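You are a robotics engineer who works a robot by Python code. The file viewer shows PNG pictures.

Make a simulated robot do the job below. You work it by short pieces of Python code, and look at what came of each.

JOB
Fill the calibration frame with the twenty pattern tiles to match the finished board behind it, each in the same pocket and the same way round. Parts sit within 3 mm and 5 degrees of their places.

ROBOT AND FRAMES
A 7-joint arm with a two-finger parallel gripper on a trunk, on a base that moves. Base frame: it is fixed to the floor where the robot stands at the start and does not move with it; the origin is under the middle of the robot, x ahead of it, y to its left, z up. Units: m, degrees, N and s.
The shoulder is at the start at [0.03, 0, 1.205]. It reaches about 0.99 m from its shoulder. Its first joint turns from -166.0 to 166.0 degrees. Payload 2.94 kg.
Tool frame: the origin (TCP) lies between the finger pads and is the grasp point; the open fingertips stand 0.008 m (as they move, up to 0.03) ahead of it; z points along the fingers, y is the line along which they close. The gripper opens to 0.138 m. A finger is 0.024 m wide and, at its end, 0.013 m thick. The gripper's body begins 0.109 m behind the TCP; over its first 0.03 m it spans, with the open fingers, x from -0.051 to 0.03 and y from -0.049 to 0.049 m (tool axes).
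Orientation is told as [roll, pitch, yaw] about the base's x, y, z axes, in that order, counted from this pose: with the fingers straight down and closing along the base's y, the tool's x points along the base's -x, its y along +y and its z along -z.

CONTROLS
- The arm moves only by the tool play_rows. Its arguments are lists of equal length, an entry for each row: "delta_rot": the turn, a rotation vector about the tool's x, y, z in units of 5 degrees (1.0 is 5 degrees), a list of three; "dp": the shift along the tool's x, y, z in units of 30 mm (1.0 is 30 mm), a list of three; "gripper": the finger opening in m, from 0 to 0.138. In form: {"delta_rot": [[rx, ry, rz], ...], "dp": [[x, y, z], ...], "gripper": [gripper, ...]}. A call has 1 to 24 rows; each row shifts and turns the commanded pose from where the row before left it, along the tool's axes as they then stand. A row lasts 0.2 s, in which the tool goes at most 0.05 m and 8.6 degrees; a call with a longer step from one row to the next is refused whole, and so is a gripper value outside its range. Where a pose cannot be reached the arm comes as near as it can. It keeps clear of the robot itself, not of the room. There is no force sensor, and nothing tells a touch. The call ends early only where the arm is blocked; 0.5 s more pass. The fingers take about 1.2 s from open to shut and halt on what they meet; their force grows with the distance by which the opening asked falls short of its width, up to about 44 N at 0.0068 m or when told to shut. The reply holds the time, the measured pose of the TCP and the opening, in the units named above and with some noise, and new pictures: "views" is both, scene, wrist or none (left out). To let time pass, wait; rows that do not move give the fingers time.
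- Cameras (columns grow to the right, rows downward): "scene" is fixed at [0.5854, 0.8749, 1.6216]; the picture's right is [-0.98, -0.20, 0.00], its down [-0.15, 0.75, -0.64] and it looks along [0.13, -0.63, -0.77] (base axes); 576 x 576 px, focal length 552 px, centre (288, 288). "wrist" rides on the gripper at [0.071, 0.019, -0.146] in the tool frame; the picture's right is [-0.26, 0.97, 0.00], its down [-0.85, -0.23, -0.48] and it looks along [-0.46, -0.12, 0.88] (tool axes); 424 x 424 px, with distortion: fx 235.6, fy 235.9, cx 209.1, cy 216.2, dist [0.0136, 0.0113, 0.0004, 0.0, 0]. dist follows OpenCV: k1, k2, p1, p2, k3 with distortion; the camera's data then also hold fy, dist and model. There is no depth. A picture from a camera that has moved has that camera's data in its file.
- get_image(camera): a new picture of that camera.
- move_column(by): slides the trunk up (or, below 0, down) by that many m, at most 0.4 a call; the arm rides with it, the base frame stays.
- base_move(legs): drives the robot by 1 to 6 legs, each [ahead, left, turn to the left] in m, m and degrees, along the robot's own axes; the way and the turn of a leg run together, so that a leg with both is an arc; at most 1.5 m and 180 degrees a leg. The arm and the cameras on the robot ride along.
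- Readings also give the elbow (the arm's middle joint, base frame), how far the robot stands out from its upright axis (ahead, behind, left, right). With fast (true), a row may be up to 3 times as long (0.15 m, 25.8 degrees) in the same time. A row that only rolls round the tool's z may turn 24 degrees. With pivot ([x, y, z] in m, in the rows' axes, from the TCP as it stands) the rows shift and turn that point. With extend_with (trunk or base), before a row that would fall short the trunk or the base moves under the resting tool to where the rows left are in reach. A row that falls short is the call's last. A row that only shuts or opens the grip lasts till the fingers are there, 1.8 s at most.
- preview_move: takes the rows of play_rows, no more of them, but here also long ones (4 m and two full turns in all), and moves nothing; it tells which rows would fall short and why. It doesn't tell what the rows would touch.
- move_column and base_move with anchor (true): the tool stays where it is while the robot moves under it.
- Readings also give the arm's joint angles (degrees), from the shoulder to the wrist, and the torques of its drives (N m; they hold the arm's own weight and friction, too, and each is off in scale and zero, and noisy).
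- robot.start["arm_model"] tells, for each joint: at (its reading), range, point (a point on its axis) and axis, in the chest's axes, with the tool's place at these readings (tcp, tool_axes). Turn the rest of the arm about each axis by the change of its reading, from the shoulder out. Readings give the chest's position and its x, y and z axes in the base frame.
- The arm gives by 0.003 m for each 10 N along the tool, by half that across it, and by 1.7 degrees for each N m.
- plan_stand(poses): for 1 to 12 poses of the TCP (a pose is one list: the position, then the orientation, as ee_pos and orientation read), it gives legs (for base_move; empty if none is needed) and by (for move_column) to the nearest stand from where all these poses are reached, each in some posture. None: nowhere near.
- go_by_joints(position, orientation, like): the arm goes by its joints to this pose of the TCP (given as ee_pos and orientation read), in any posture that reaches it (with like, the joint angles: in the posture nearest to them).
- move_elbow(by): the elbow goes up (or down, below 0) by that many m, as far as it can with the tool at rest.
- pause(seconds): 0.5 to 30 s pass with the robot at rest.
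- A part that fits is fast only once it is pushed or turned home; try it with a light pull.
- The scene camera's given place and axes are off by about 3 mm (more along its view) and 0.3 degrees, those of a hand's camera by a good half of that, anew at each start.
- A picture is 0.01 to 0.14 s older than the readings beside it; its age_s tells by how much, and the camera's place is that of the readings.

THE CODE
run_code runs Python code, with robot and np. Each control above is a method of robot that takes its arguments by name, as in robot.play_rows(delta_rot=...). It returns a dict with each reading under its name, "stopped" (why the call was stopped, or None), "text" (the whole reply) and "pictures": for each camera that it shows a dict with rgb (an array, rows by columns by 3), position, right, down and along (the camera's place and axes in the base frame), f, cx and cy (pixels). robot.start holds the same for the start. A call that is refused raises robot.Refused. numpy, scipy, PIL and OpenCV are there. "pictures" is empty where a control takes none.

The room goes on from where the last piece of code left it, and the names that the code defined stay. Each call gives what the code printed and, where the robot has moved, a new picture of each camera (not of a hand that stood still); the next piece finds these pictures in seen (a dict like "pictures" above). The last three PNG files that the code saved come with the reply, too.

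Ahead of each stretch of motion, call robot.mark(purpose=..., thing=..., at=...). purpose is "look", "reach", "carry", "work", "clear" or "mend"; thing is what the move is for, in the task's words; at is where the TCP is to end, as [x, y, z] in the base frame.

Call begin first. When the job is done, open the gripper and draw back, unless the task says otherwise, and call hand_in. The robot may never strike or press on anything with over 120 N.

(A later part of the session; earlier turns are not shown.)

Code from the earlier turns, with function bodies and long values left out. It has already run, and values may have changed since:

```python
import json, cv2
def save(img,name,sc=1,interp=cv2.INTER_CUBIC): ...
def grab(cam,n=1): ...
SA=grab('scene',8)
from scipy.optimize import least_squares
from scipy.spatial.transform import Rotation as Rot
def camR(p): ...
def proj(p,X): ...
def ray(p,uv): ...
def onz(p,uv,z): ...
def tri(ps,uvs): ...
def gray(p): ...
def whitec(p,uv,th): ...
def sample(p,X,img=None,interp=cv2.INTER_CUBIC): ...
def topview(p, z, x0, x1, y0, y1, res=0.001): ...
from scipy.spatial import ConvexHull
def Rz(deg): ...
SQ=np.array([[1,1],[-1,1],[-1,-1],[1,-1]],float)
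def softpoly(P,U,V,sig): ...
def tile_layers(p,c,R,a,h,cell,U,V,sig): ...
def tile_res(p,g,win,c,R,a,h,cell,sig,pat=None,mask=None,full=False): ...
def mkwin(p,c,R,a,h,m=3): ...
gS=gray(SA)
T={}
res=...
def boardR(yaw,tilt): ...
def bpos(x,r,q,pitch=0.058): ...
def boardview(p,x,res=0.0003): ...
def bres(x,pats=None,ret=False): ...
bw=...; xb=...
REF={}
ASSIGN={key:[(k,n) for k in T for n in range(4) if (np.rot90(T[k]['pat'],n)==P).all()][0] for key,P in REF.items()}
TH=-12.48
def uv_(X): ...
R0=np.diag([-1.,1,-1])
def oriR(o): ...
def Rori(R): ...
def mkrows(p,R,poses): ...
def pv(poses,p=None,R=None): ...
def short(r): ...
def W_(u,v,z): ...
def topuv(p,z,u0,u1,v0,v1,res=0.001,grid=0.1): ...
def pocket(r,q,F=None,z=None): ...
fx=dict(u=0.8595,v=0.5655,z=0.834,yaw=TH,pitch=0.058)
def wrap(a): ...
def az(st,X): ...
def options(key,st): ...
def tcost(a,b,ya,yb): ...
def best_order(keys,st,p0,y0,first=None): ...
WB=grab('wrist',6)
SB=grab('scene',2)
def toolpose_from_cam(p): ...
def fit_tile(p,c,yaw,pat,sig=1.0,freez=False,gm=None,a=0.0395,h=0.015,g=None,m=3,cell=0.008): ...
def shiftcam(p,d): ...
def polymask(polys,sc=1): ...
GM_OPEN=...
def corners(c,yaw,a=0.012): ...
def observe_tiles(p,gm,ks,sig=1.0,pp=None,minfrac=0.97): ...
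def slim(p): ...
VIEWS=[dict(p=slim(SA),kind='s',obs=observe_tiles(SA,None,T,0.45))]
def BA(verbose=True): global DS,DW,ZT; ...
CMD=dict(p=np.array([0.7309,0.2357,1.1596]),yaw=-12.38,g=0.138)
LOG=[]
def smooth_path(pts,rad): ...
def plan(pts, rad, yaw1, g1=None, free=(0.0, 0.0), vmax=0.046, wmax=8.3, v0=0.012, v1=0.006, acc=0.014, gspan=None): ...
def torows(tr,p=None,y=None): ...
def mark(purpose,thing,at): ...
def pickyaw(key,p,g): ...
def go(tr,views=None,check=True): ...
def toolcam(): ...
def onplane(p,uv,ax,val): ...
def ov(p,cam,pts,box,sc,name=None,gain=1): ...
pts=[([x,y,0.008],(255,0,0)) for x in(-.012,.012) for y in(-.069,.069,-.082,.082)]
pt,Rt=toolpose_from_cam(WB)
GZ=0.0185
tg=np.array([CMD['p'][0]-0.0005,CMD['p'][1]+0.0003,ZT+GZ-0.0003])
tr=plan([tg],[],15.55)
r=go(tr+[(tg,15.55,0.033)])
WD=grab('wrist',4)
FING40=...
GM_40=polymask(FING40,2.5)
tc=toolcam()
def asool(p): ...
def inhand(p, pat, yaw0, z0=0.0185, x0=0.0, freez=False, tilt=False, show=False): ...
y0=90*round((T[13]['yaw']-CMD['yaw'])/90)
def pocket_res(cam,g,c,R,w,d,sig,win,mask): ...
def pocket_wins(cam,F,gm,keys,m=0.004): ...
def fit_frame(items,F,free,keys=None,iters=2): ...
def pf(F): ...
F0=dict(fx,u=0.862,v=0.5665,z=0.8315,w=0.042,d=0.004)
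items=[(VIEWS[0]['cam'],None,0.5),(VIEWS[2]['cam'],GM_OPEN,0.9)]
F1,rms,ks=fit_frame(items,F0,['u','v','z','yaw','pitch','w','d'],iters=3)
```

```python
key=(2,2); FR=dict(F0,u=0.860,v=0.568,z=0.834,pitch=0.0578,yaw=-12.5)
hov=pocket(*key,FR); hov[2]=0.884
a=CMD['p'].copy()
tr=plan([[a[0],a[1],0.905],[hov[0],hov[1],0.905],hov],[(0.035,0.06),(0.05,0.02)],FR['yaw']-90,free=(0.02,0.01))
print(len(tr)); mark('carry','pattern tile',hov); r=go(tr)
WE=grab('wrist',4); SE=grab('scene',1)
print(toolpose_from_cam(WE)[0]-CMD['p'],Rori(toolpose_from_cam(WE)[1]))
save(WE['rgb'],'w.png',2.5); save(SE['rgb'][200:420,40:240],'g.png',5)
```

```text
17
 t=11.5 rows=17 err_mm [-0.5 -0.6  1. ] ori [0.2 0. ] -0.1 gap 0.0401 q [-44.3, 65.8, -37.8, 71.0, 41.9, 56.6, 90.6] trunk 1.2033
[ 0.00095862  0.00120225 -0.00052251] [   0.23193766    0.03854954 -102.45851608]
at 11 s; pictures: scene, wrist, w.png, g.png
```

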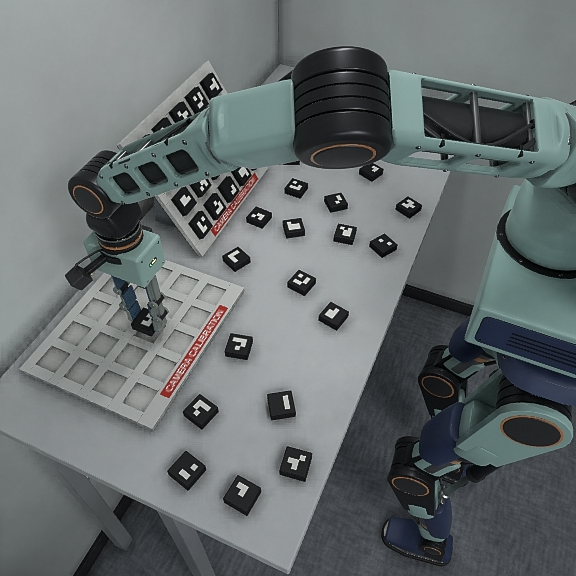

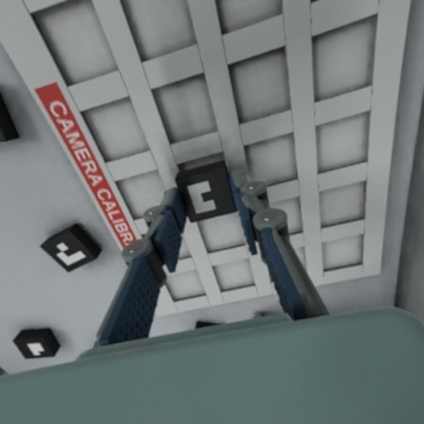

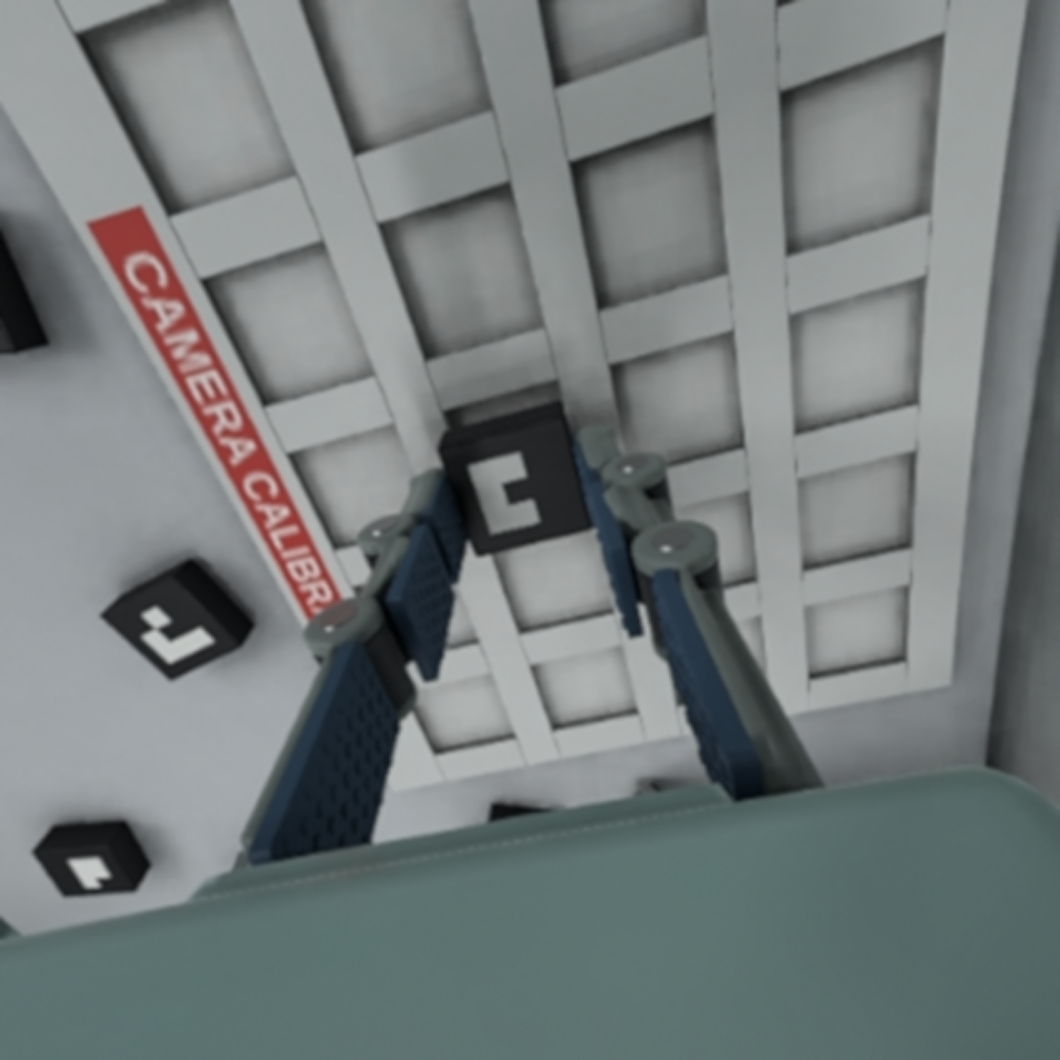

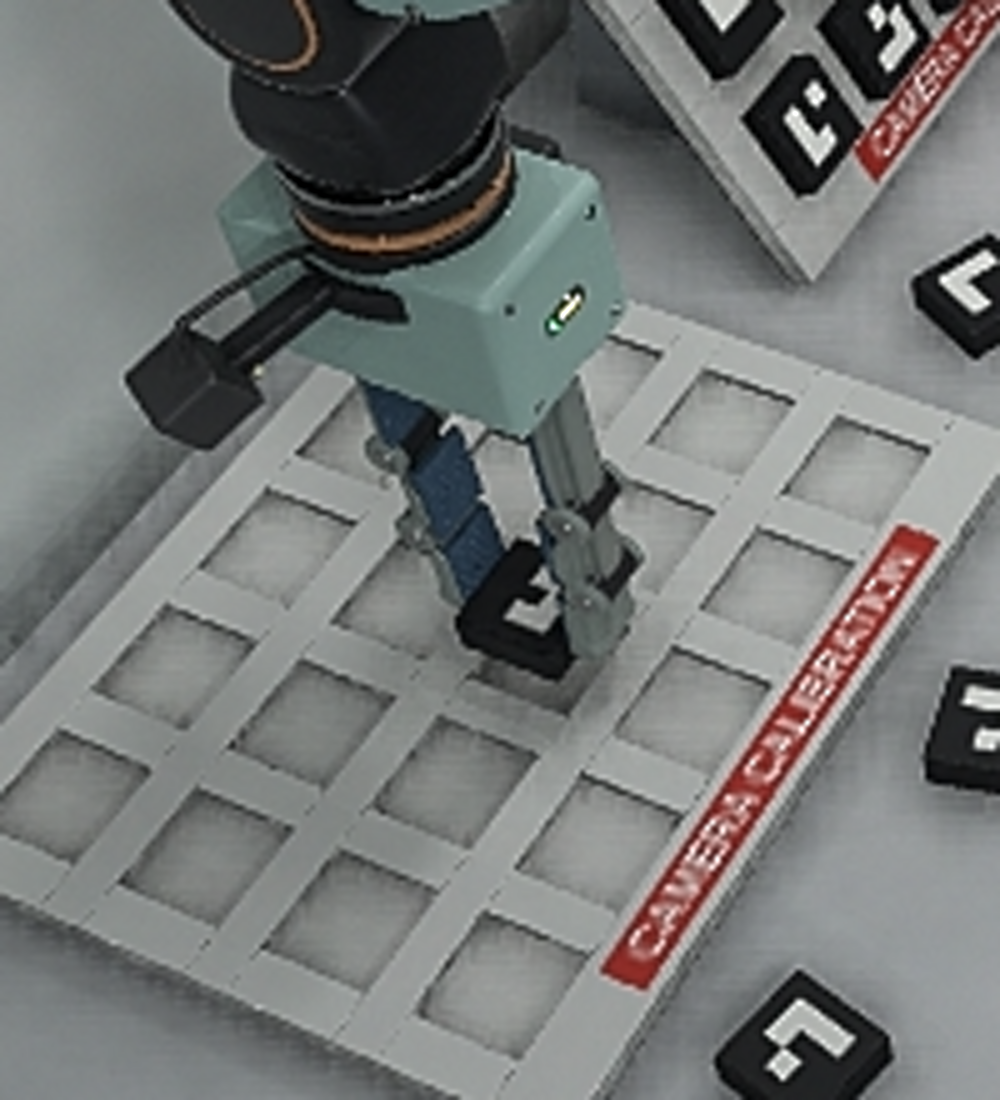

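```python
HELD=[[(435,435),(565,395),(600,535),(475,560)]]
GM_H=polymask(FING40+HELD,2.5)
LOOSE=[k for k in T if k!=13]
VIEWS.append(dict(p=slim(WE),kind='w',obs=observe_tiles(WE,GM_H,LOOSE,pp=shiftcam(WE,DW),minfrac=0.85))); print(list(VIEWS[-1]['obs']))
BA(); cam=VIEWS[-1]['cam']
for z in (0.830,0.834):
    F2,rms,ks=fit_frame([(cam,GM_H,0.9)],dict(FR,z=z),['u','v','yaw','pitch','w','d'],iters=2); print(pf(F2),rms,ks)
    F3,rms,ks=fit_frame([(VIEWS[0]['cam'],None,0.5)],dict(FR,z=z),['u','v','yaw','pitch','w','d'],iters=2); print(pf(F3),rms)
im=topuv(cam,0.834,0.72,1.0,0.40,0.73,0.0003,0)
im=np.clip((im.astype(float)-50)*2,0,255).astype(np.uint8).copy()
for r_ in range(4):
    for q in range(5):
        for X in corners(pocket(r_,q,F2),F2['yaw'],F2['w']/2):
            c=uv_(X); cv2.circle(im,(int((0.73-c[1])/0.0003),int((1.0-c[0])/0.0003)),2,(255,0,0),-1)
save(im,'f.png')
for kw in (dict(),dict(freez=True),dict(tilt=True)): print(inhand(WE,T[13]['pat'],y0,**kw))
x,_=inhand(WE,T[13]['pat'],y0)
pts=[(np.array([x[0]/1e3,x[1]/1e3,x[3]/1e3])+R0@Rz(x[2])@np.array([sx*a_,sy*a_,-h_]),col) for sx,sy in SQ for a_,h_,col in((0.02,0,(255,0,0)),(0.012,0,(0,255,0)),(0.02,0.015,(255,255,0)))]
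ov(WE,toolcam(),pts,(160,255,145,235),11,'w.png',1.8);
```

```text
[14, 15]
DS [ 0.21  1.11  1.94 -0.05 -0.25 -0.21] DW [ 1.11  1.37  0.22 -0.11  0.07  0.03] [0.77 1.19 2.02 0.09 0.1  0.12] ZT 837.29 2.27 rms px 0.065
[[ 0.2  -0.03  0.06  0.02  0.07 -0.06]
 [-0.09 -0.39  0.33  0.14  0.03  0.07]
 [ 0.13 -0.16 -0.37  0.04 -0.02  0.08]
 [-0.22  0.49  0.09 -0.1  -0.03 -0.04]
 [ 0.05  0.18 -0.11 -0.12 -0.04 -0.04]]
{'u': 859.15, 'v': 568.74, 'z': 830.0, 'yaw': -12.44, 'pitch': 58.55, 'w': 41.25, 'd': 3.34} 4.497203552214363 [[(0, 1), (0, 2), (0, 3), (0, 4), (1, 1), (1, 2), (2, 1), (2, 3), (2, 4), (3, 0), (3, 1), (3, 2), (3, 4)]]
{'u': 862.24, 'v': 568.73, 'z': 830.0, 'yaw': -12.44, 'pitch': 57.95, 'w': 40.28, 'd': 0.46} 7.785736257682598
{'u': 858.99, 'v': 570.13, 'z': 834.0, 'yaw': -12.44, 'pitch': 57.38, 'w': 40.42, 'd': 3.26} 4.500885909917181 [[(0, 1), (0, 2), (0, 3), (0, 4), (1, 1), (1, 2), (2, 1), (2, 3), (2, 4), (3, 0), (3, 1), (3, 2), (3, 4)]]
{'u': 859.59, 'v': 569.43, 'z': 834.0, 'yaw': -12.46, 'pitch': 57.77, 'w': 41.1, 'd': 1.02} 10.518216316927703
(array([-0.57621196, -0.75921609,  0.14484646, 18.5       ,  0.        ]), np.float64(11.807999619101917))
(array([-1.35010232, -0.99878703,  0.28062497, 20.44607688,  0.        ]), np.float64(11.33272735318265))
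(array([-0.64474075, -0.75024948, -0.03375045, 18.5       ,  1.80442255]), np.float64(11.287297983189655))
at 11 s; pictures: f.png, w.png
```

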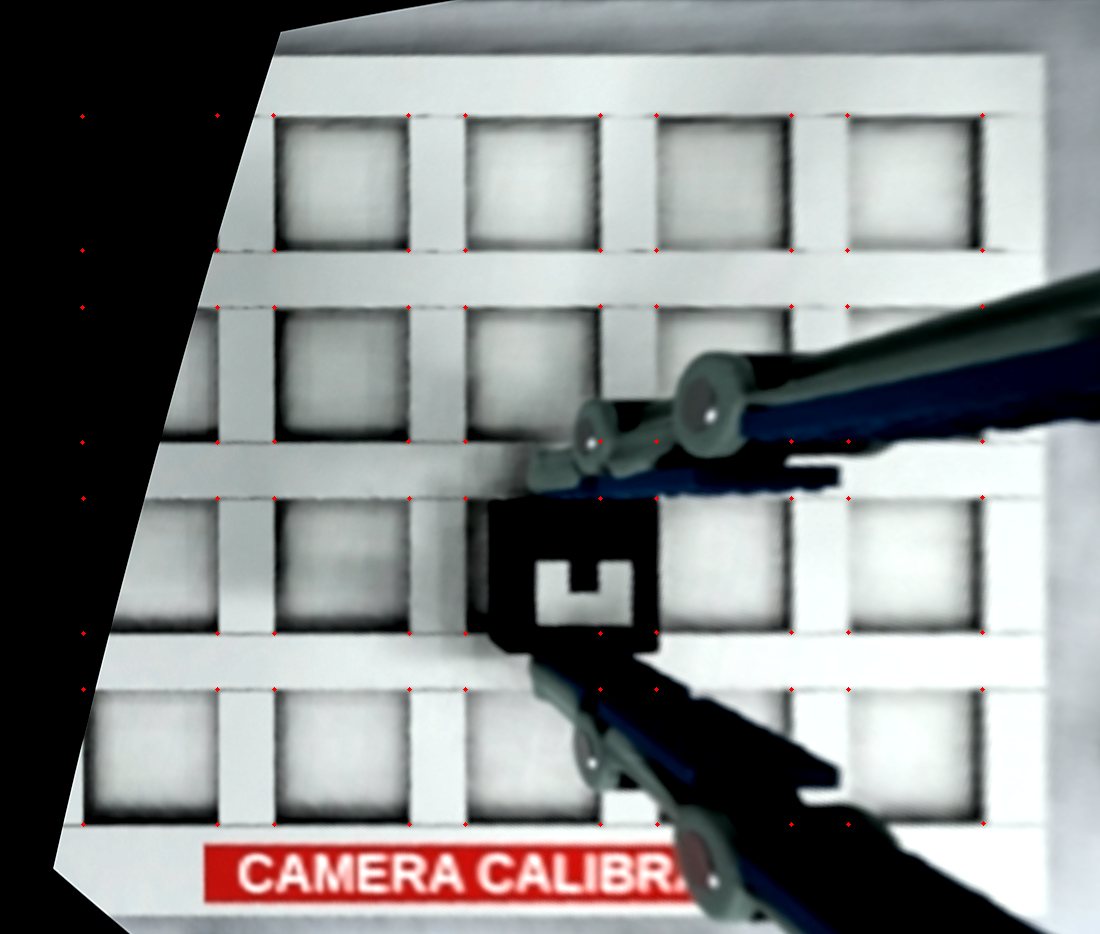

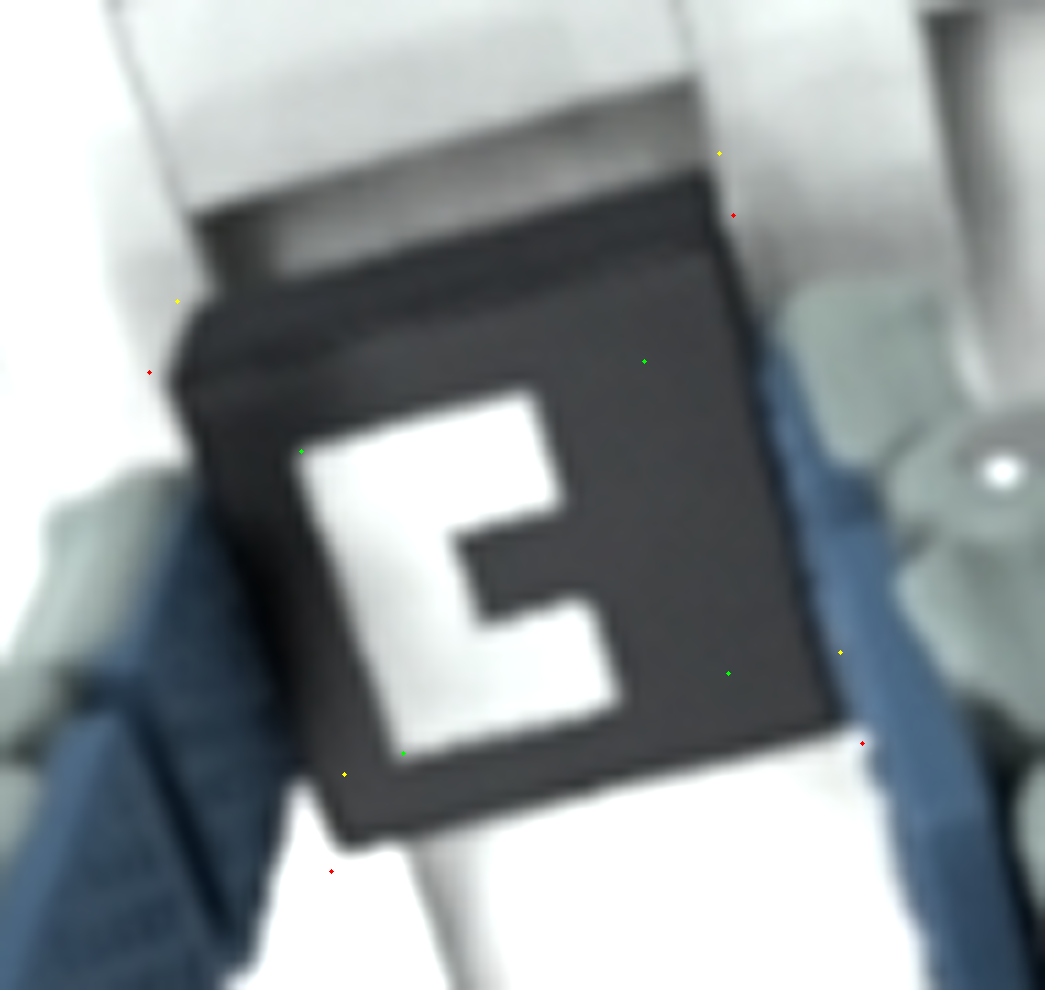

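```python
for gam in (1,1.6,2.2):
  for vi,ks_ in ((4,(9,10,12)),(5,(15,)),(3,(9,10))):
    cam=VIEWS[vi]['cam']; g=gray(cam); g=150*(g/150)**gam
    for k in ks_:
        t=T[k]; win,mask=mkwin(cam,t['c'],Rz(t['yaw']),0.039,0.015,2.5); u0,u1,v0,v1=win; mask&=~GM_40[v0:v1,u0:u1]
        f=lambda x: tile_res(cam,g,win,np.array([x[0]/1000,x[1]/1000,ZT]),Rz(x[2]),x[3]/1000,x[6]/1000,x[4]/1000,x[5],T[k]['pat'],mask)
        r=least_squares(f,[t['c'][0]*1000,t['c'][1]*1000,t['yaw'],38,8,1,15]); print(gam,vi,k,(r.x[:3]-[t['c'][0]*1000,t['c'][1]*1000,t['yaw']]).round(2),r.x[3:].round(2),np.sqrt(np.mean(r.fun**2)).round(1))
tc=toolcam()
for uv in ((197,472),(763,335)):
    q=np.array(uv)/11+[160,145]; print(onplane(tc,q,0,0.012).round(4),onplane(tc,q,2,0.025).round(4))
```

```text
1 4 9 [ 0.05 -0.04  0.08] [38.46  8.13  0.93 15.91] 6.8
1 4 10 [ 0.04 -0.11  0.07] [38.7   8.05  0.98 17.51] 5.7
1 4 12 [-0.83 -0.5  -0.04] [38.22  8.06  0.96 15.94] 8.3
1 5 15 [-0.19  0.02 -0.44] [38.23  8.12  0.94 16.81] 7.9
1 3 9 [ 0.06 -0.02  0.12] [38.39  8.15  0.9  16.32] 6.6
1 3 10 [ 0.1  -0.07  0.05] [38.88  8.06  0.96 17.35] 5.9
1.6 4 9 [ 0.04 -0.04 -0.  ] [38.56  8.03  0.85 16.07] 6.5
1.6 4 10 [ 0.04 -0.13  0.08] [38.67  7.99  0.86 18.21] 5.1
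1.6 4 12 [-0.83 -0.46 -0.06] [38.25  7.97  0.86 16.2 ] 7.7
1.6 5 15 [-0.26 -0.01 -0.49] [38.36  8.01  0.84 17.16] 8.1
1.6 3 9 [ 0.06 -0.02  0.07] [38.52  8.03  0.83 16.65] 6.7
1.6 3 10 [ 0.1  -0.08  0.03] [38.89  8.    0.86 18.09] 5.7
2.2 4 9 [ 0.03 -0.03 -0.09] [38.71  7.93  0.77 16.29] 6.5
2.2 4 10 [ 0.03 -0.14  0.09] [38.72  7.94  0.78 19.03] 4.5
2.2 4 12 [-0.83 -0.43 -0.06] [38.38  7.89  0.78 16.47] 8.1
2.2 5 15 [-0.31 -0.05 -0.51] [38.56  7.9   0.77 17.59] 8.9
2.2 3 9 [ 0.04 -0.02  0.  ] [38.7   7.92  0.77 17.05] 7.6
2.2 3 10 [ 0.09 -0.09  0.04] [38.97  7.95  0.78 18.94] 5.5
[ 0.012  -0.02    0.0181] [ 0.0096 -0.0216  0.025 ]
[0.012  0.0192 0.0161] [0.0088 0.0192 0.025 ]
at 11 s; pictures: none, as the robot has not moved
```

```python
TA,THK=0.0384,0.016
def inhand(p,pat,yaw0,z0=0.0185,x0=0.0,freez=False,tilt=False):
    cam=asool(p); g=gray(p); g=150*(np.clip(g,0,None)/150)**1.6
    def pose(x):
        return np.array([x[0],x[1],x[3] if freez else z0*1000])/1000, R0@Rot.from_euler('y',x[4] if tilt else 0,degrees=True).as_matrix()@Rz(x[2])
    x=np.array([x0*1000,-0.7,yaw0,z0*1000,0.])
    for it in range(2):
        c,R=pose(x); win,mask=mkwin(cam,c,R,TA,THK,2.5); u0,u1,v0,v1=win
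        V,U=np.mgrid[v0:v1,u0:u1]+0.5; Un=(U-U.mean())/20; Vn=(V-V.mean())/20
        # the top face without its sides, plus the near and far outline
        L=(onplane_(cam,np.stack([U,V],-1),c[2])-c)
        mask=mask&(abs(L[...,1])<0.0155)
        y=g[v0:v1,u0:u1][mask]; far=(L[...,0]<0)*1.0
        def f(x):
            c,R=pose(x); hull,dm,tp,cells=tile_layers(cam,c,R,TA,THK,0.008,U,V,0.85)
            w=np.tensordot(pat.ravel(),cells,1); bg=1-hull
            B=[hull-tp,tp,tp*Un,tp*Vn,w,w*Un,w*Vn,w*Un*Un,w*Vn*Vn,w*Un*Vn]
            for sd in (far,1-far):
                for yc in np.linspace(-0.016,0.016,7): B.append(bg*sd*np.clip(1-abs(L[...,1]-yc)/0.00533,0,1))
            B=np.array(B)[:,mask].T
            co=np.linalg.solve(B.T@B+1e-3*np.eye(B.shape[1]),B.T@y)
            return np.r_[B@co-y,1e-3*x[3:]]
        r=least_squares(f,x,max_nfev=20,loss='soft_l1',f_scale=6); x=r.x
        if not freez: x[3]=z0*1000
    return x,float(np.sqrt(np.mean(r.fun**2)))
def onplane_(p,uv,z): return onz(p,uv,z)
for p_ in (WD,WE):
  for kw in (dict(),dict(freez=True),dict(tilt=True)): x,e=inhand(p_,T[13]['pat'],y0,**kw); print(x.round(2),round(e,1))
FR=dict(u=0.8594,v=0.5696,z=0.8328,yaw=-12.45,pitch=0.0578,w=0.0408,d=0.0035)
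cam=shiftcam(WE,DW)
for free in (['u','v','yaw'],['u','v','yaw','z']):
    F,rms,ks=fit_frame([(cam,GM_H,0.9)],FR,free); print(pf(F),rms)
    pt,Rt=toolpose_from_cam(WE); x,e=inhand(WE,T[13]['pat'],y0)
    tb=pt+Rt@np.array([x[0]/1e3,x[1]/1e3,x[3]/1e3+THK]); print('pocket - tile bottom',((pocket(2,2,F)-tb)*1000).round(2),'yaw',F['yaw']-90-Rori(Rt)[2]-(x[2]-y0))
```

```text
[-0.74 -0.92  0.42 18.5   0.  ] 2.7
[-0.56 -0.86  0.49 18.07  0.  ] 2.7
[-0.81 -0.93  0.13 18.5   1.38] 2.4
[-0.73 -0.91  0.21 18.5   0.  ] 4.8
[-0.9  -0.96  0.16 18.87  0.  ] 4.8
[-0.79 -0.91 -0.   18.5   0.81] 4.6
{'u': 859.31, 'v': 570.08, 'z': 832.8, 'yaw': -12.46, 'pitch': 57.8, 'w': 40.8, 'd': 3.5} 4.793280643187723
pocket - tile bottom [ -0.28   1.49 -16.17] yaw -0.20880083672428432
{'u': 859.32, 'v': 570.09, 'z': 832.26, 'yaw': -12.46, 'pitch': 57.8, 'w': 40.8, 'd': 3.5} 4.524644449266782
pocket - tile bottom [ -0.27   1.49 -16.71] yaw -0.20867732239543604
at 11 s; pictures: none, as the robot has not moved
```

```python
FR['z']=0.8325
def measure_place(key,k,y0,gm,z0=0.0185,n=3,keys=None):
    p=grab('wrist',n); cam=shiftcam(p,DW)
    F,rms,ks=fit_frame([(cam,gm,0.9)],FR,['u','v','yaw','z'],keys=keys)
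    pt,Rt=toolpose_from_cam(p); x,e=inhand(p,T[k]['pat'],y0,z0=z0)
    tb=pt+Rt@np.array([x[0]/1e3,x[1]/1e3,x[3]/1e3+THK]); d=pocket(*key,F)-tb
    dy=(F['yaw']-Rori(Rt)[2]-(x[2]-y0)+45)%90-45
    print(' frame',pf(F),round(rms,1),len(ks[0]),'hand',x[:3].round(2),round(e,1),'-> d',(d*1000).round(2),'dyaw',round(dy,2),'cam-cmd',((pt-CMD['p'])*1000).round(1))
    return d,dy,p,F
tg=CMD['p']+[-0.0003,0.0015,-0.014]
mark('carry','pattern tile',tg); r=go(plan([tg],[],CMD['yaw']-0.2))
d,dy,WF,F=measure_place((2,2),13,y0,GM_H)
save(WF['rgb'][120:260,140:280]*1.4,'w.png',7)
```

```text
t=12.2 rows=2 err_mm [ 0.3 -0.5  1.1] ori [0.2 0. ] 0.2 gap 0.0401 q [-43.9, 67.2, -37.1, 70.5, 42.3, 55.6, 90.5] trunk 1.2046
 frame {'u': 858.59, 'v': 569.34, 'z': 832.54, 'yaw': -12.44, 'pitch': 57.8, 'w': 40.8, 'd': 3.5} 4.6 13 hand [-0.76 -0.92 -0.1 ] 4.1 -> d [-0.55  0.76 -3.16] dyaw 0.05 cam-cmd [ 0.7 -0.1  0.2]
at 12 s; pictures: scene, wrist, w.png
```

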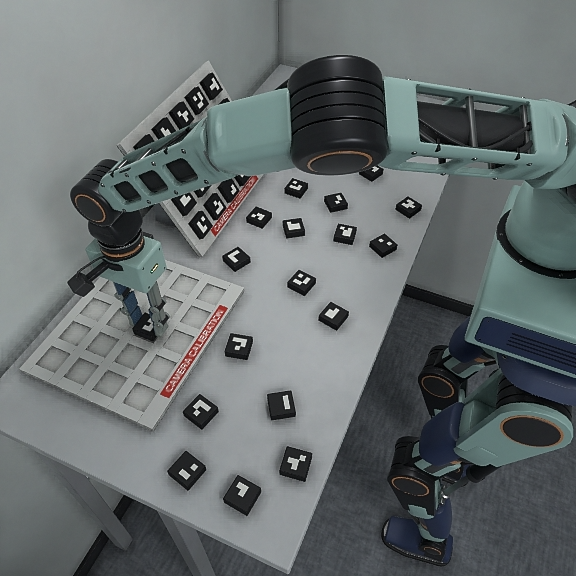

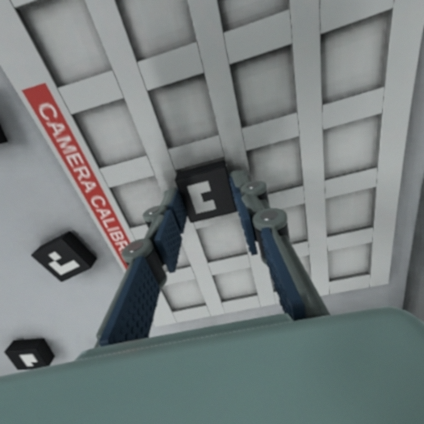

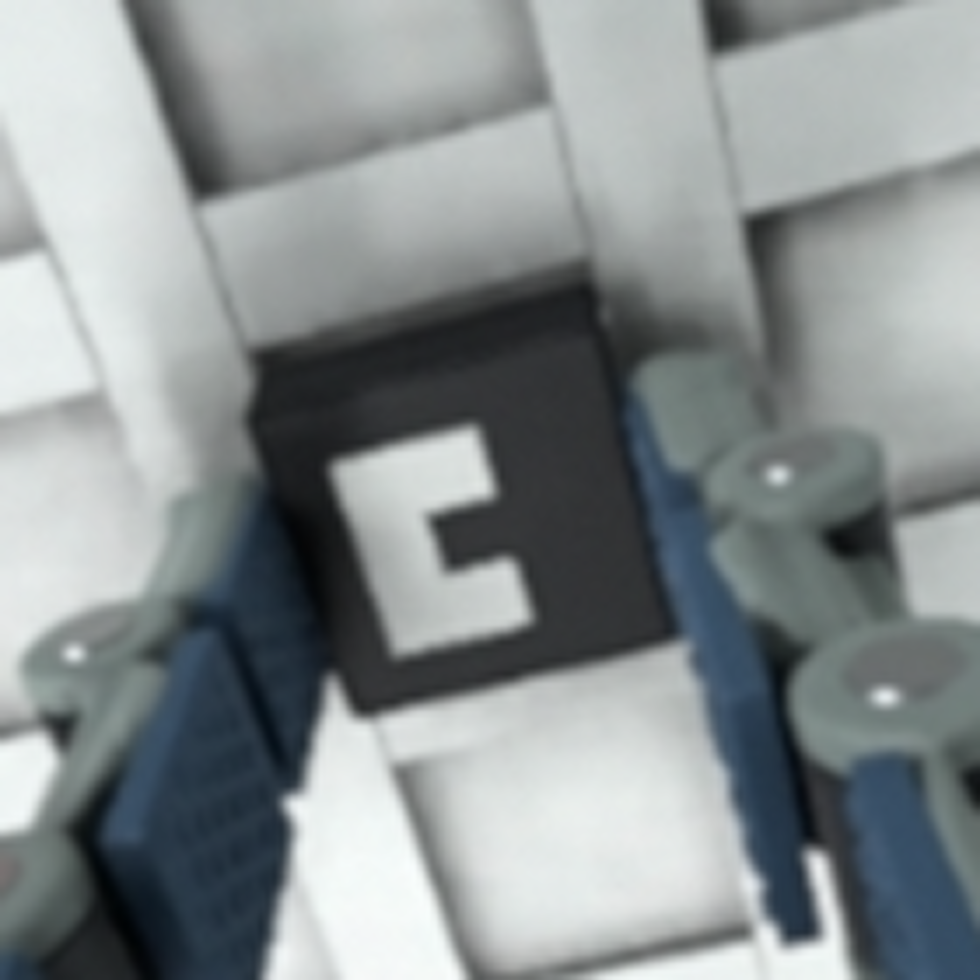

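```python
tg=CMD['p']+[d[0],d[1],d[2]-0.0048]
mid=CMD['p']+[d[0],d[1],-0.002]
mark('carry','pattern tile',tg); r=go([(mid,CMD['yaw'],0.033),((mid+tg)/2,CMD['yaw'],0.033),(tg,CMD['yaw'],0.033)])
print([l['r']['joint torques'] for l in LOG[-3:]])
d,dy,WG,F=measure_place((2,2),13,y0,GM_H)
save(WG['rgb'][120:260,140:280]*1.4,'w.png',7); save(grab('scene',1)['rgb'][290:360,110:190],'g.png',12)
```

```text
t=13.0 rows=3 err_mm [ 1.5 -0.1  2.6] ori [0.3 0. ] -0.1 gap 0.0401 q [-43.9, 67.9, -36.9, 70.2, 42.5, 55.1, 91.0] trunk 1.2047
[[2.42, -26.35, -4.22, -7.86, -0.11, 0.27, 0.04], [2.33, -26.77, -3.95, -7.67, 0.02, 0.22, -0.08], [2.45, -23.23, -3.33, -6.62, 0.14, -0.16, -0.06]]
 frame {'u': 857.74, 'v': 568.52, 'z': 833.03, 'yaw': -12.37, 'pitch': 57.8, 'w': 40.8, 'd': 3.5} 4.6 13 hand [-0.78 -0.92 -0.02] 4.0 -> d [ 0.06 -0.45  3.65] dyaw 0.37 cam-cmd [-0.4 -0.3  1.8]
at 13 s; pictures: scene, wrist, w.png, g.png
```

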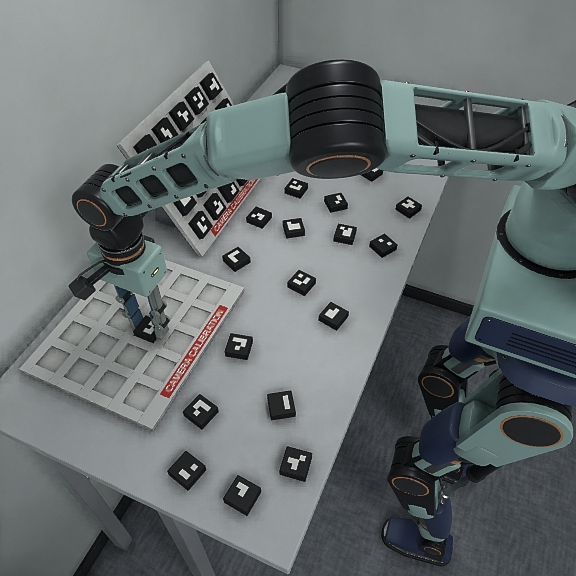

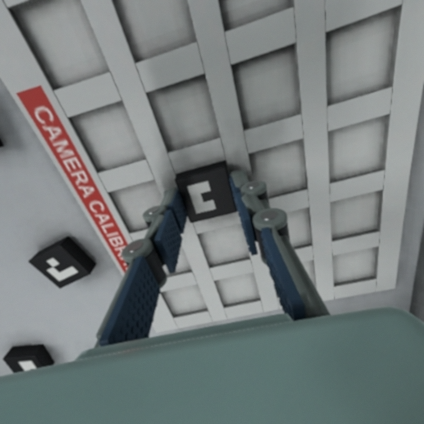

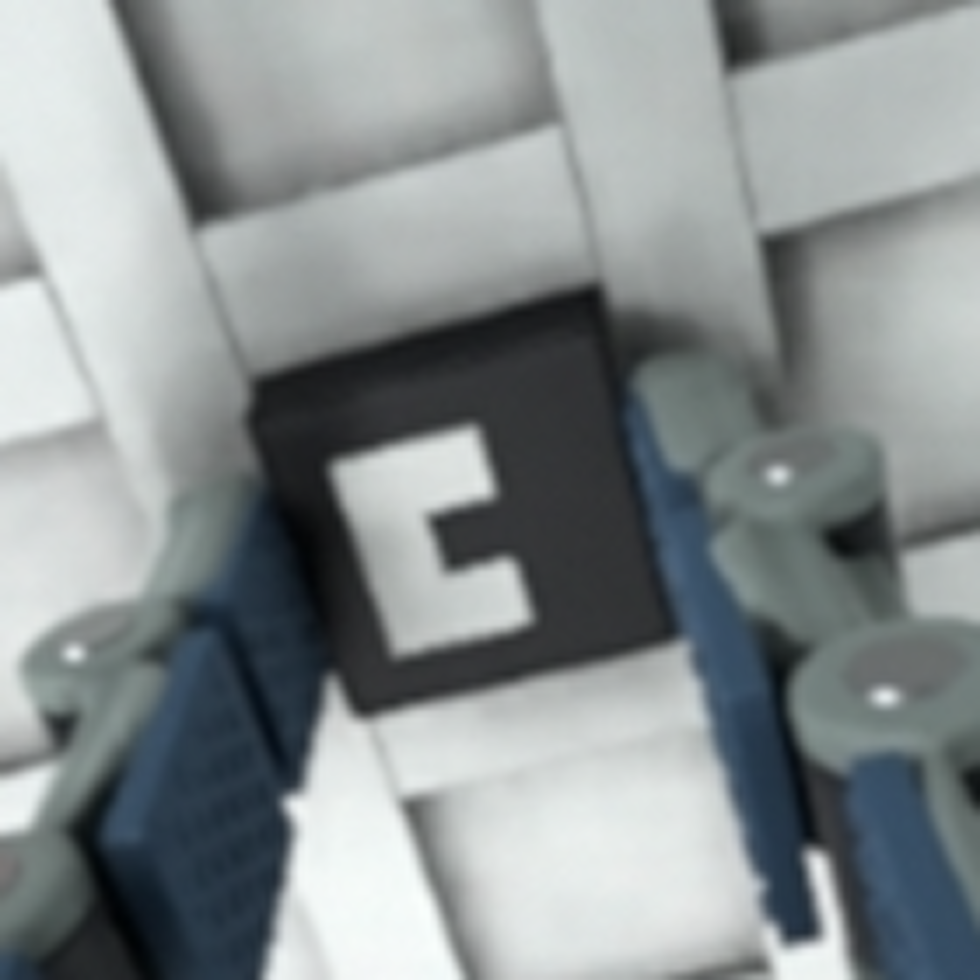

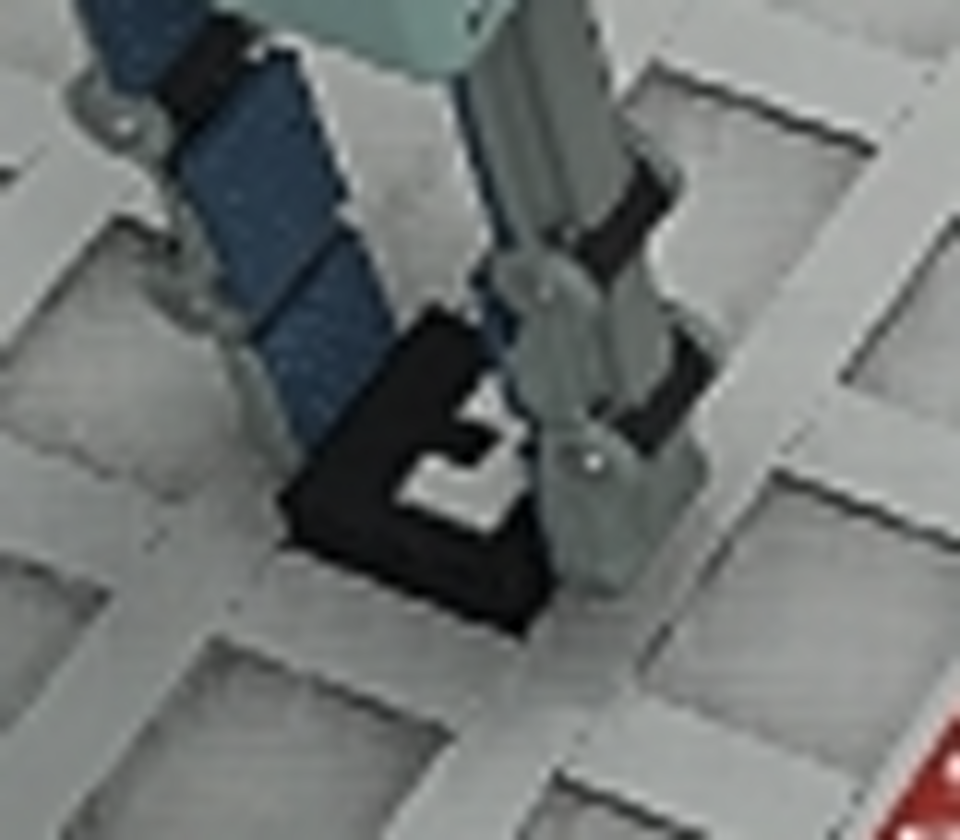

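```python
def release(h=0.03):
    p=CMD['p'].copy(); y=CMD['yaw']; mark('clear','pattern tile',p+[0,0,h])
    return go([(p,y,0.045),(p+[0,0,0.008],y,0.045),(p+[0,0,0.021],y,0.045),(p+[0,0,h],y,0.045)])
r=release()
WH=grab('wrist',3); save(WH['rgb'],'w.png',2.5)
GM_45=polymask([[(0,935),(195,895),(238,845),(300,675),(285,630),(355,585),(345,535),(392,512),(404,480),(436,470),(464,545),(432,685),(408,715),(372,845),(640,785),(725,785),(660,635),(638,638),(582,430),(620,418),(680,452),(686,512),(738,530),(740,590),(834,782),(985,762),(1060,810),(1060,1060),(0,1060)]],2.5)
cam=shiftcam(WH,DW)
gmH=GM_45|polymask([proj(cam,corners(pocket(2,2,FR,0.845),FR['yaw'],0.024))])
F,rms,ks=fit_frame([(cam,gmH,0.9)],FR,['u','v','yaw','z'],keys=[k for k in ASSIGN if k!=(2,2)]); print(pf(F),rms)
t=fit_tile(cam,pocket(2,2,F,0.845),F['yaw'],REF[(2,2)],sig=0.9,freez=True,gm=GM_45,a=TA,h=0.012,m=1.5,cell=0.0081); print(t,(t['c']-pocket(2,2,F))*1000)
t=fit_tile(cam,pocket(2,2,F,F['z']+0.012),F['yaw'],REF[(2,2)],sig=0.9,gm=GM_45,a=TA,h=0.012,m=1.5,cell=0.0081); print(t,(t['c']-pocket(2,2,F))*1000)
```

```text
t=14.5 rows=4 err_mm [-0.1 -1.4  1. ] ori [0.2 0. ] -0.1 gap 0.0445 q [-44.3, 65.0, -37.7, 71.1, 41.2, 57.1, 91.3] trunk 1.2046
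{'u': 858.36, 'v': 568.24, 'z': 832.45, 'yaw': -12.37, 'pitch': 57.8, 'w': 40.8, 'd': 3.5} 4.316424605879939
{'c': array([0.93252028, 0.37575753, 0.84424428]), 'yaw': np.float64(-12.49809917316116), 'rms': np.float64(9.696279587139738), 'frac': np.float64(1.0)} [-0.12286314  0.23677013 11.79811587]
{'c': array([0.9325673 , 0.37582319, 0.84444616]), 'yaw': np.float64(-12.447974861745788), 'rms': np.float64(9.747585922230838), 'frac': np.float64(1.0)} [-0.07584015  0.30243489 12.        ]
at 15 s; pictures: scene, wrist, w.png
```

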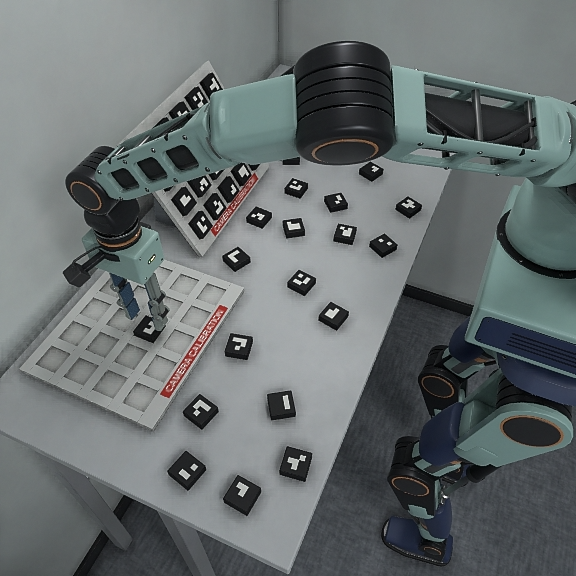

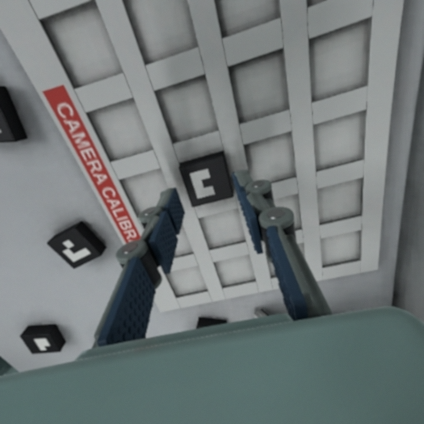

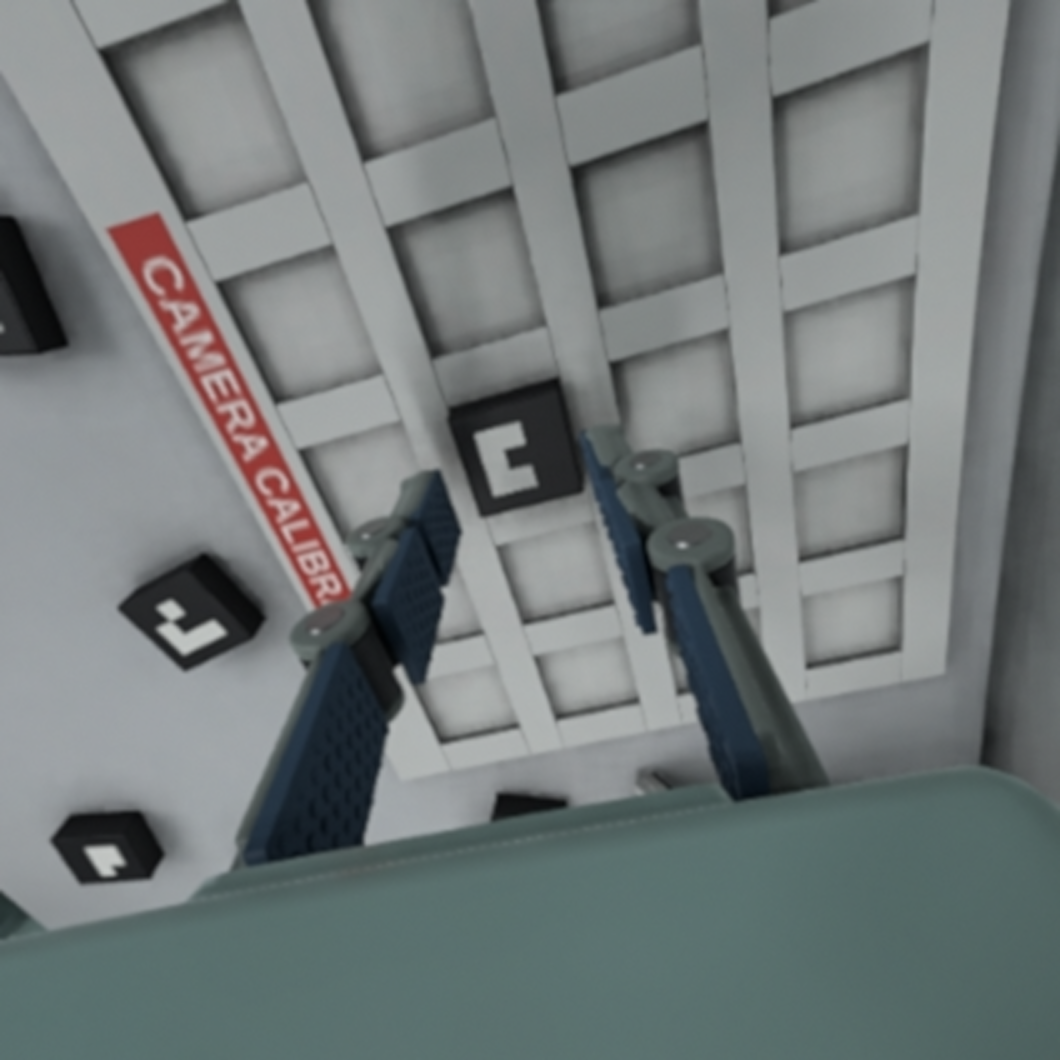

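```python
FR=dict(u=0.8588,v=0.5692,z=0.8325,yaw=-12.44,pitch=0.0578,w=0.0408,d=0.0035)
PROT=0.0119
# refit the finished board with the corrected scene camera
scam=VIEWS[0]['cam']
def bres2(x):
    return np.concatenate([tile_res(scam,gS,bw[(r,q)][0],bpos(x,r,q,0.0578),boardR(x[3],x[4]),TA,0.012,0.008,0.5,REF[(r,q)],bw[(r,q)][1]) for r in range(4) for q in range(5)])
x0=xb[:5].copy(); x0[:3]=(scam['position']+(xb[:3]/1000-SA['position'])*57.8/57)*1000
q0=proj(SA,xb[:3]/1000); x0[:3]=(scam['position']+ray(scam,q0)*np.linalg.norm(xb[:3]/1000-SA['position'])*57.8/57)*1000
rr=least_squares(bres2,x0,max_nfev=12); XB=rr.x; BC=XB[:3]/1000; BR=boardR(XB[3],XB[4])
print(XB.round(1),uv_(BC).round(4),[uv_(BC+BR@[a,b,-0.012]).round(3) for a in(0.124,-0.137) for b in(0.155,-0.155)])
def boxpts(x0,x1,y0,y1,z0,z1,n=0.012):
    g=np.stack(np.meshgrid(*[np.linspace(a,b,max(2,int((b-a)/n)+1)) for a,b in((x0,x1),(y0,y1),(z0,z1))]),-1).reshape(-1,3); return g
def hand_pts(gap):
    h=gap/2
    an=np.linspace(0,2*np.pi,16); cyl=np.array([[0.048*np.cos(a),0.048*np.sin(a),z] for a in an for z in np.linspace(-0.32,-0.17,10)])
    return np.r_[boxpts(-.02,.02,-h-.015,h+.015,0,0.035),boxpts(-.016,.016,-h-.025,h+.025,-0.11,0),boxpts(-.053,.03,-.05,.05,-0.175,-0.109),boxpts(0.055,0.105,-0.003,0.047,-0.185,-0.135),cyl]
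def clearance(p,yaw,gap):
    X=p+hand_pts(gap)@oriR([0,0,yaw]).T
    L=(X-BC)@BR; lo=np.array([-0.137,-0.155,-0.2]); hi=np.array([0.124,0.155,0.0])
    db=np.linalg.norm(np.maximum(0,np.maximum(lo-L,L-hi)),axis=1).min()
    return min(db,1.03-uv_(X)[:,0].max())
for key in [(0,4),(1,4),(2,4),(3,4),(0,3),(0,0)]:
    print(key,[(y,round(clearance(pocket(*key,FR,0.863),TH+y,0.045),3)) for y in (0,-90,90,180)])
for k in (1,7,11,4):
    print(k,[(round(wrap(T[k]['yaw']+y-TH)),round(clearance(T[k]['c']+[0,0,GZ],T[k]['yaw']+y,0.054),3)) for y in (0,-90,90,180)])
```

```text
[924.   21.8 950.5 -12.2  60. ] [0.8975 0.2209 0.9505] [array([0.969, 0.376, 1.052]), array([0.971, 0.066, 1.052]), array([0.839, 0.376, 0.826]), array([0.84 , 0.066, 0.826])]
(0, 4) [(0, np.float64(0.027)), (-90, np.float64(0.024)), (90, np.float64(0.0)), (180, np.float64(-0.021))]
(1, 4) [(0, np.float64(0.027)), (-90, np.float64(0.024)), (90, np.float64(0.029)), (180, np.float64(0.028))]
(2, 4) [(0, np.float64(0.03)), (-90, np.float64(0.035)), (90, np.float64(0.054)), (180, np.float64(0.03))]
(3, 4) [(0, np.float64(0.054)), (-90, np.float64(0.061)), (90, np.float64(0.061)), (180, np.float64(0.051))]
(0, 3) [(0, np.float64(0.031)), (-90, np.float64(0.034)), (90, np.float64(0.03)), (180, np.float64(-0.021))]
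(0, 0) [(0, np.float64(0.032)), (-90, np.float64(0.035)), (90, np.float64(0.035)), (180, np.float64(-0.02))]
1 [(25, np.float64(0.021)), (-65, np.float64(0.014)), (115, np.float64(0.014)), (-155, np.float64(0.016))]
7 [(-6, np.float64(0.019)), (-96, np.float64(0.002)), (84, np.float64(0.002)), (174, np.float64(0.019))]
11 [(-25, np.float64(0.02)), (-115, np.float64(0.009)), (65, np.float64(0.009)), (155, np.float64(0.02))]
4 [(-2, np.float64(0.055)), (-92, np.float64(0.033)), (88, np.float64(0.033)), (178, np.float64(0.055))]
at 15 s; pictures: none, as the robot has not moved
```

```python
def options(key,st):
    k,n=ASSIGN[key]; D=wrap(TH+90*n-T[k]['yaw']); out=[]
    for p in (0,-90,90):
        if clearance(pocket(*key,FR,0.863),TH+p,0.045)<0.02: continue
        for d in (D,D-360,D+360):
            if abs(d)>180: continue
            g=p-d
            if abs(az(st,T[k]['c'])-g)<145 and abs(az(st,pocket(*key))-p)<145 and clearance(T[k]['c']+[0,0,GZ],TH+g,0.054)>0.008: out.append((g,p))
    return out
FILLED={(2,2):[np.array([0.0,0.25])]}   # offsets (world mm) from the pocket centre
TYAW={(2,2):0.0}
c,PLAN1=best_order([k for k in ASSIGN if k[0]>1 and k not in FILLED],1,CMD['p'],-90); print(c)
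c,PLAN2=best_order([k for k in ASSIGN if k[0]<2],2,pocket(*PLAN1[-1][0]),PLAN1[-1][2]); print(c)
for key,g,p in PLAN1+PLAN2: print(key,ASSIGN[key][0],round(g),p)

def tile_hull_px(cam,c,yaw,a,h):
    top=corners(c,yaw,a/2); P=proj(cam,np.r_[top,top-[0,0,h]]); return P[ConvexHull(P).vertices]
def infront(cam,c):
    Y=(c-cam['position'])@camR(cam).T; return Y[2]>0.05 and np.hypot(*Y[:2])/Y[2]<1.25
def pmask(P,n=424,dil=2):
    m=np.zeros((n,n),np.uint8); cv2.fillPoly(m,[np.round((P-0.5)*16).astype(np.int32)],1,shift=4)
    return cv2.dilate(m,np.ones((2*dil+1,)*2,np.uint8))>0
def placed_c(key,F=None):
    F=F or FR; o=np.mean(FILLED[key],0)/1000; return pocket(*key,F,F['z']+PROT)+[o[0],o[1],0]
def solve_cam(cam,X,U,sig):
    Rc=camR(cam).T
    def mk(x):
        q=slim(cam); q['position']=cam['position']+x[:3]/1000; Rn=Rot.from_rotvec(x[3:],degrees=True).as_matrix()@Rc
        q['right'],q['down'],q['along']=Rn.T; return q
    r=least_squares(lambda x: np.r_[((proj(mk(x),X)-U)/sig[:,None]).ravel(),x/[3,3,1.0,.12,.12,.6]],np.zeros(6),loss='soft_l1',f_scale=2)
    q=mk(r.x); return q,r.x,(proj(q,X)-U)
def locate(p,gm,skip=(),cam=None):
    # camera pose against the frame, from empty pockets and seated tiles
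    cam=cam or shiftcam(p,DW); g=gray(p); gg=150*(np.clip(g,0,None)/150)**1.6; cam0=cam
    for it in range(2):
        hm={key:pmask(tile_hull_px(cam,placed_c(key),FR['yaw'],TA+0.001,PROT)) for key in FILLED if infront(cam,placed_c(key))}
        allm=gm.copy()
        for m in hm.values(): allm|=m
        X=[];U=[];S=[];names=[];tobs={}
        for key,wm in pocket_wins(cam,FR,allm,[k for k in ASSIGN if k not in FILLED and k not in skip]).items():
            c=pocket(*key,FR); R=Rz(FR['yaw'])
            full=pocket_wins(cam,FR,None,[key])[key][1].sum(); fr=wm[1].sum()/full
            if fr<0.7: continue
            r=least_squares(lambda x: pocket_res(cam,g,c+[x[0]/1e3,x[1]/1e3,0],R,FR['w'],FR['d'],0.9,*wm),[0.,0.],x_scale=1,diff_step=None,max_nfev=12,loss='soft_l1',f_scale=4)
            X.append(c);U.append(proj(cam,c+[r.x[0]/1e3,r.x[1]/1e3,0]));S.append(0.3 if fr>0.9 else 0.5);names.append(key)
        for key in hm:
            c=placed_c(key); P=proj(cam,corners(c,FR['yaw'],0.016))
            if P.min()<0 or P.max()>423: continue
            om=gm.copy()
            for k2,m in hm.items():
                if k2!=key: om|=m
            t=fit_tile(cam,c,FR['yaw']+TYAW.get(key,0),REF[key],sig=0.85,gm=om,g=gg,a=TA,h=PROT,m=1.5)
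            if t is None or t['frac']<0.7 or t['rms']>20: continue
            tobs[key]=(proj(cam,t['c']),t['yaw'])
            if key not in skip: X.append(c);U.append(tobs[key][0]);S.append(0.25 if t['frac']>0.9 else 0.5);names.append(key)
        cam,dx,res=solve_cam(cam0,np.array(X),np.array(U),np.array(S))
    return cam,dx,dict(zip(names,res)),tobs
def held_offset(key,k,y0,z0,n=3):
    p=grab('wrist',n); cam,dx,res,tobs=locate(p,GM_H,skip=[key])
    x,e=inhand(p,T[k]['pat'],y0,z0=z0); tcam=toolcam()
    Rt=camR(cam).T@camR(tcam); pt=cam['position']-Rt@tcam['position']
    tb=pt+Rt@np.array([x[0]/1e3,x[1]/1e3,x[3]/1e3+THK]); d=pocket(*key,FR)-tb
    dy=(FR['yaw']-Rori(Rt)[2]-(x[2]-y0)+45)%90-45
    rms=np.sqrt(np.mean(np.array(list(res.values()))**2))
    print('  refs',len(res),'rms',round(rms,2),'camfix',dx.round(2),'hand',x[:3].round(2),round(e,1),'-> d',(d*1000).round(2),'dyaw',round(dy,2))
    return dict(d=d,dy=dy,p=p,rms=rms,n=len(res),e=e,x=x,pt=pt,cam=cam)
import time; t0=time.time()
cam,dx,res,tobs=locate(WH,GM_45,skip=[(2,2)]); print(dx.round(2),{k:v.round(2).tolist() for k,v in res.items()},time.time()-t0)
print((onz(cam,tobs[(2,2)][0],FR['z']+PROT)-pocket(2,2,FR))*1000,tobs[(2,2)][1])
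```

```text
248.5973855110987
Traceback (most recent call last):
  File "code31", line 14, in <module>
    c,PLAN2=best_order([k for k in ASSIGN if k[0]<2],2,pocket(*PLAN1[-1][0]),PLAN1[-1][2]); print(c)
            ~~~~~~~~~~^^^^^^^^^^^^^^^^^^^^^^^^^^^^^^^^^^^^^^^^^^^^^^^^^^^^^^^^^^^^^^^^^^^^
  File "code12", line 35, in best_order
    return min(cur.values(),key=lambda t:t[0])
ValueError: min() iterable argument is empty
at 15 s; pictures: none, as the robot has not moved
```

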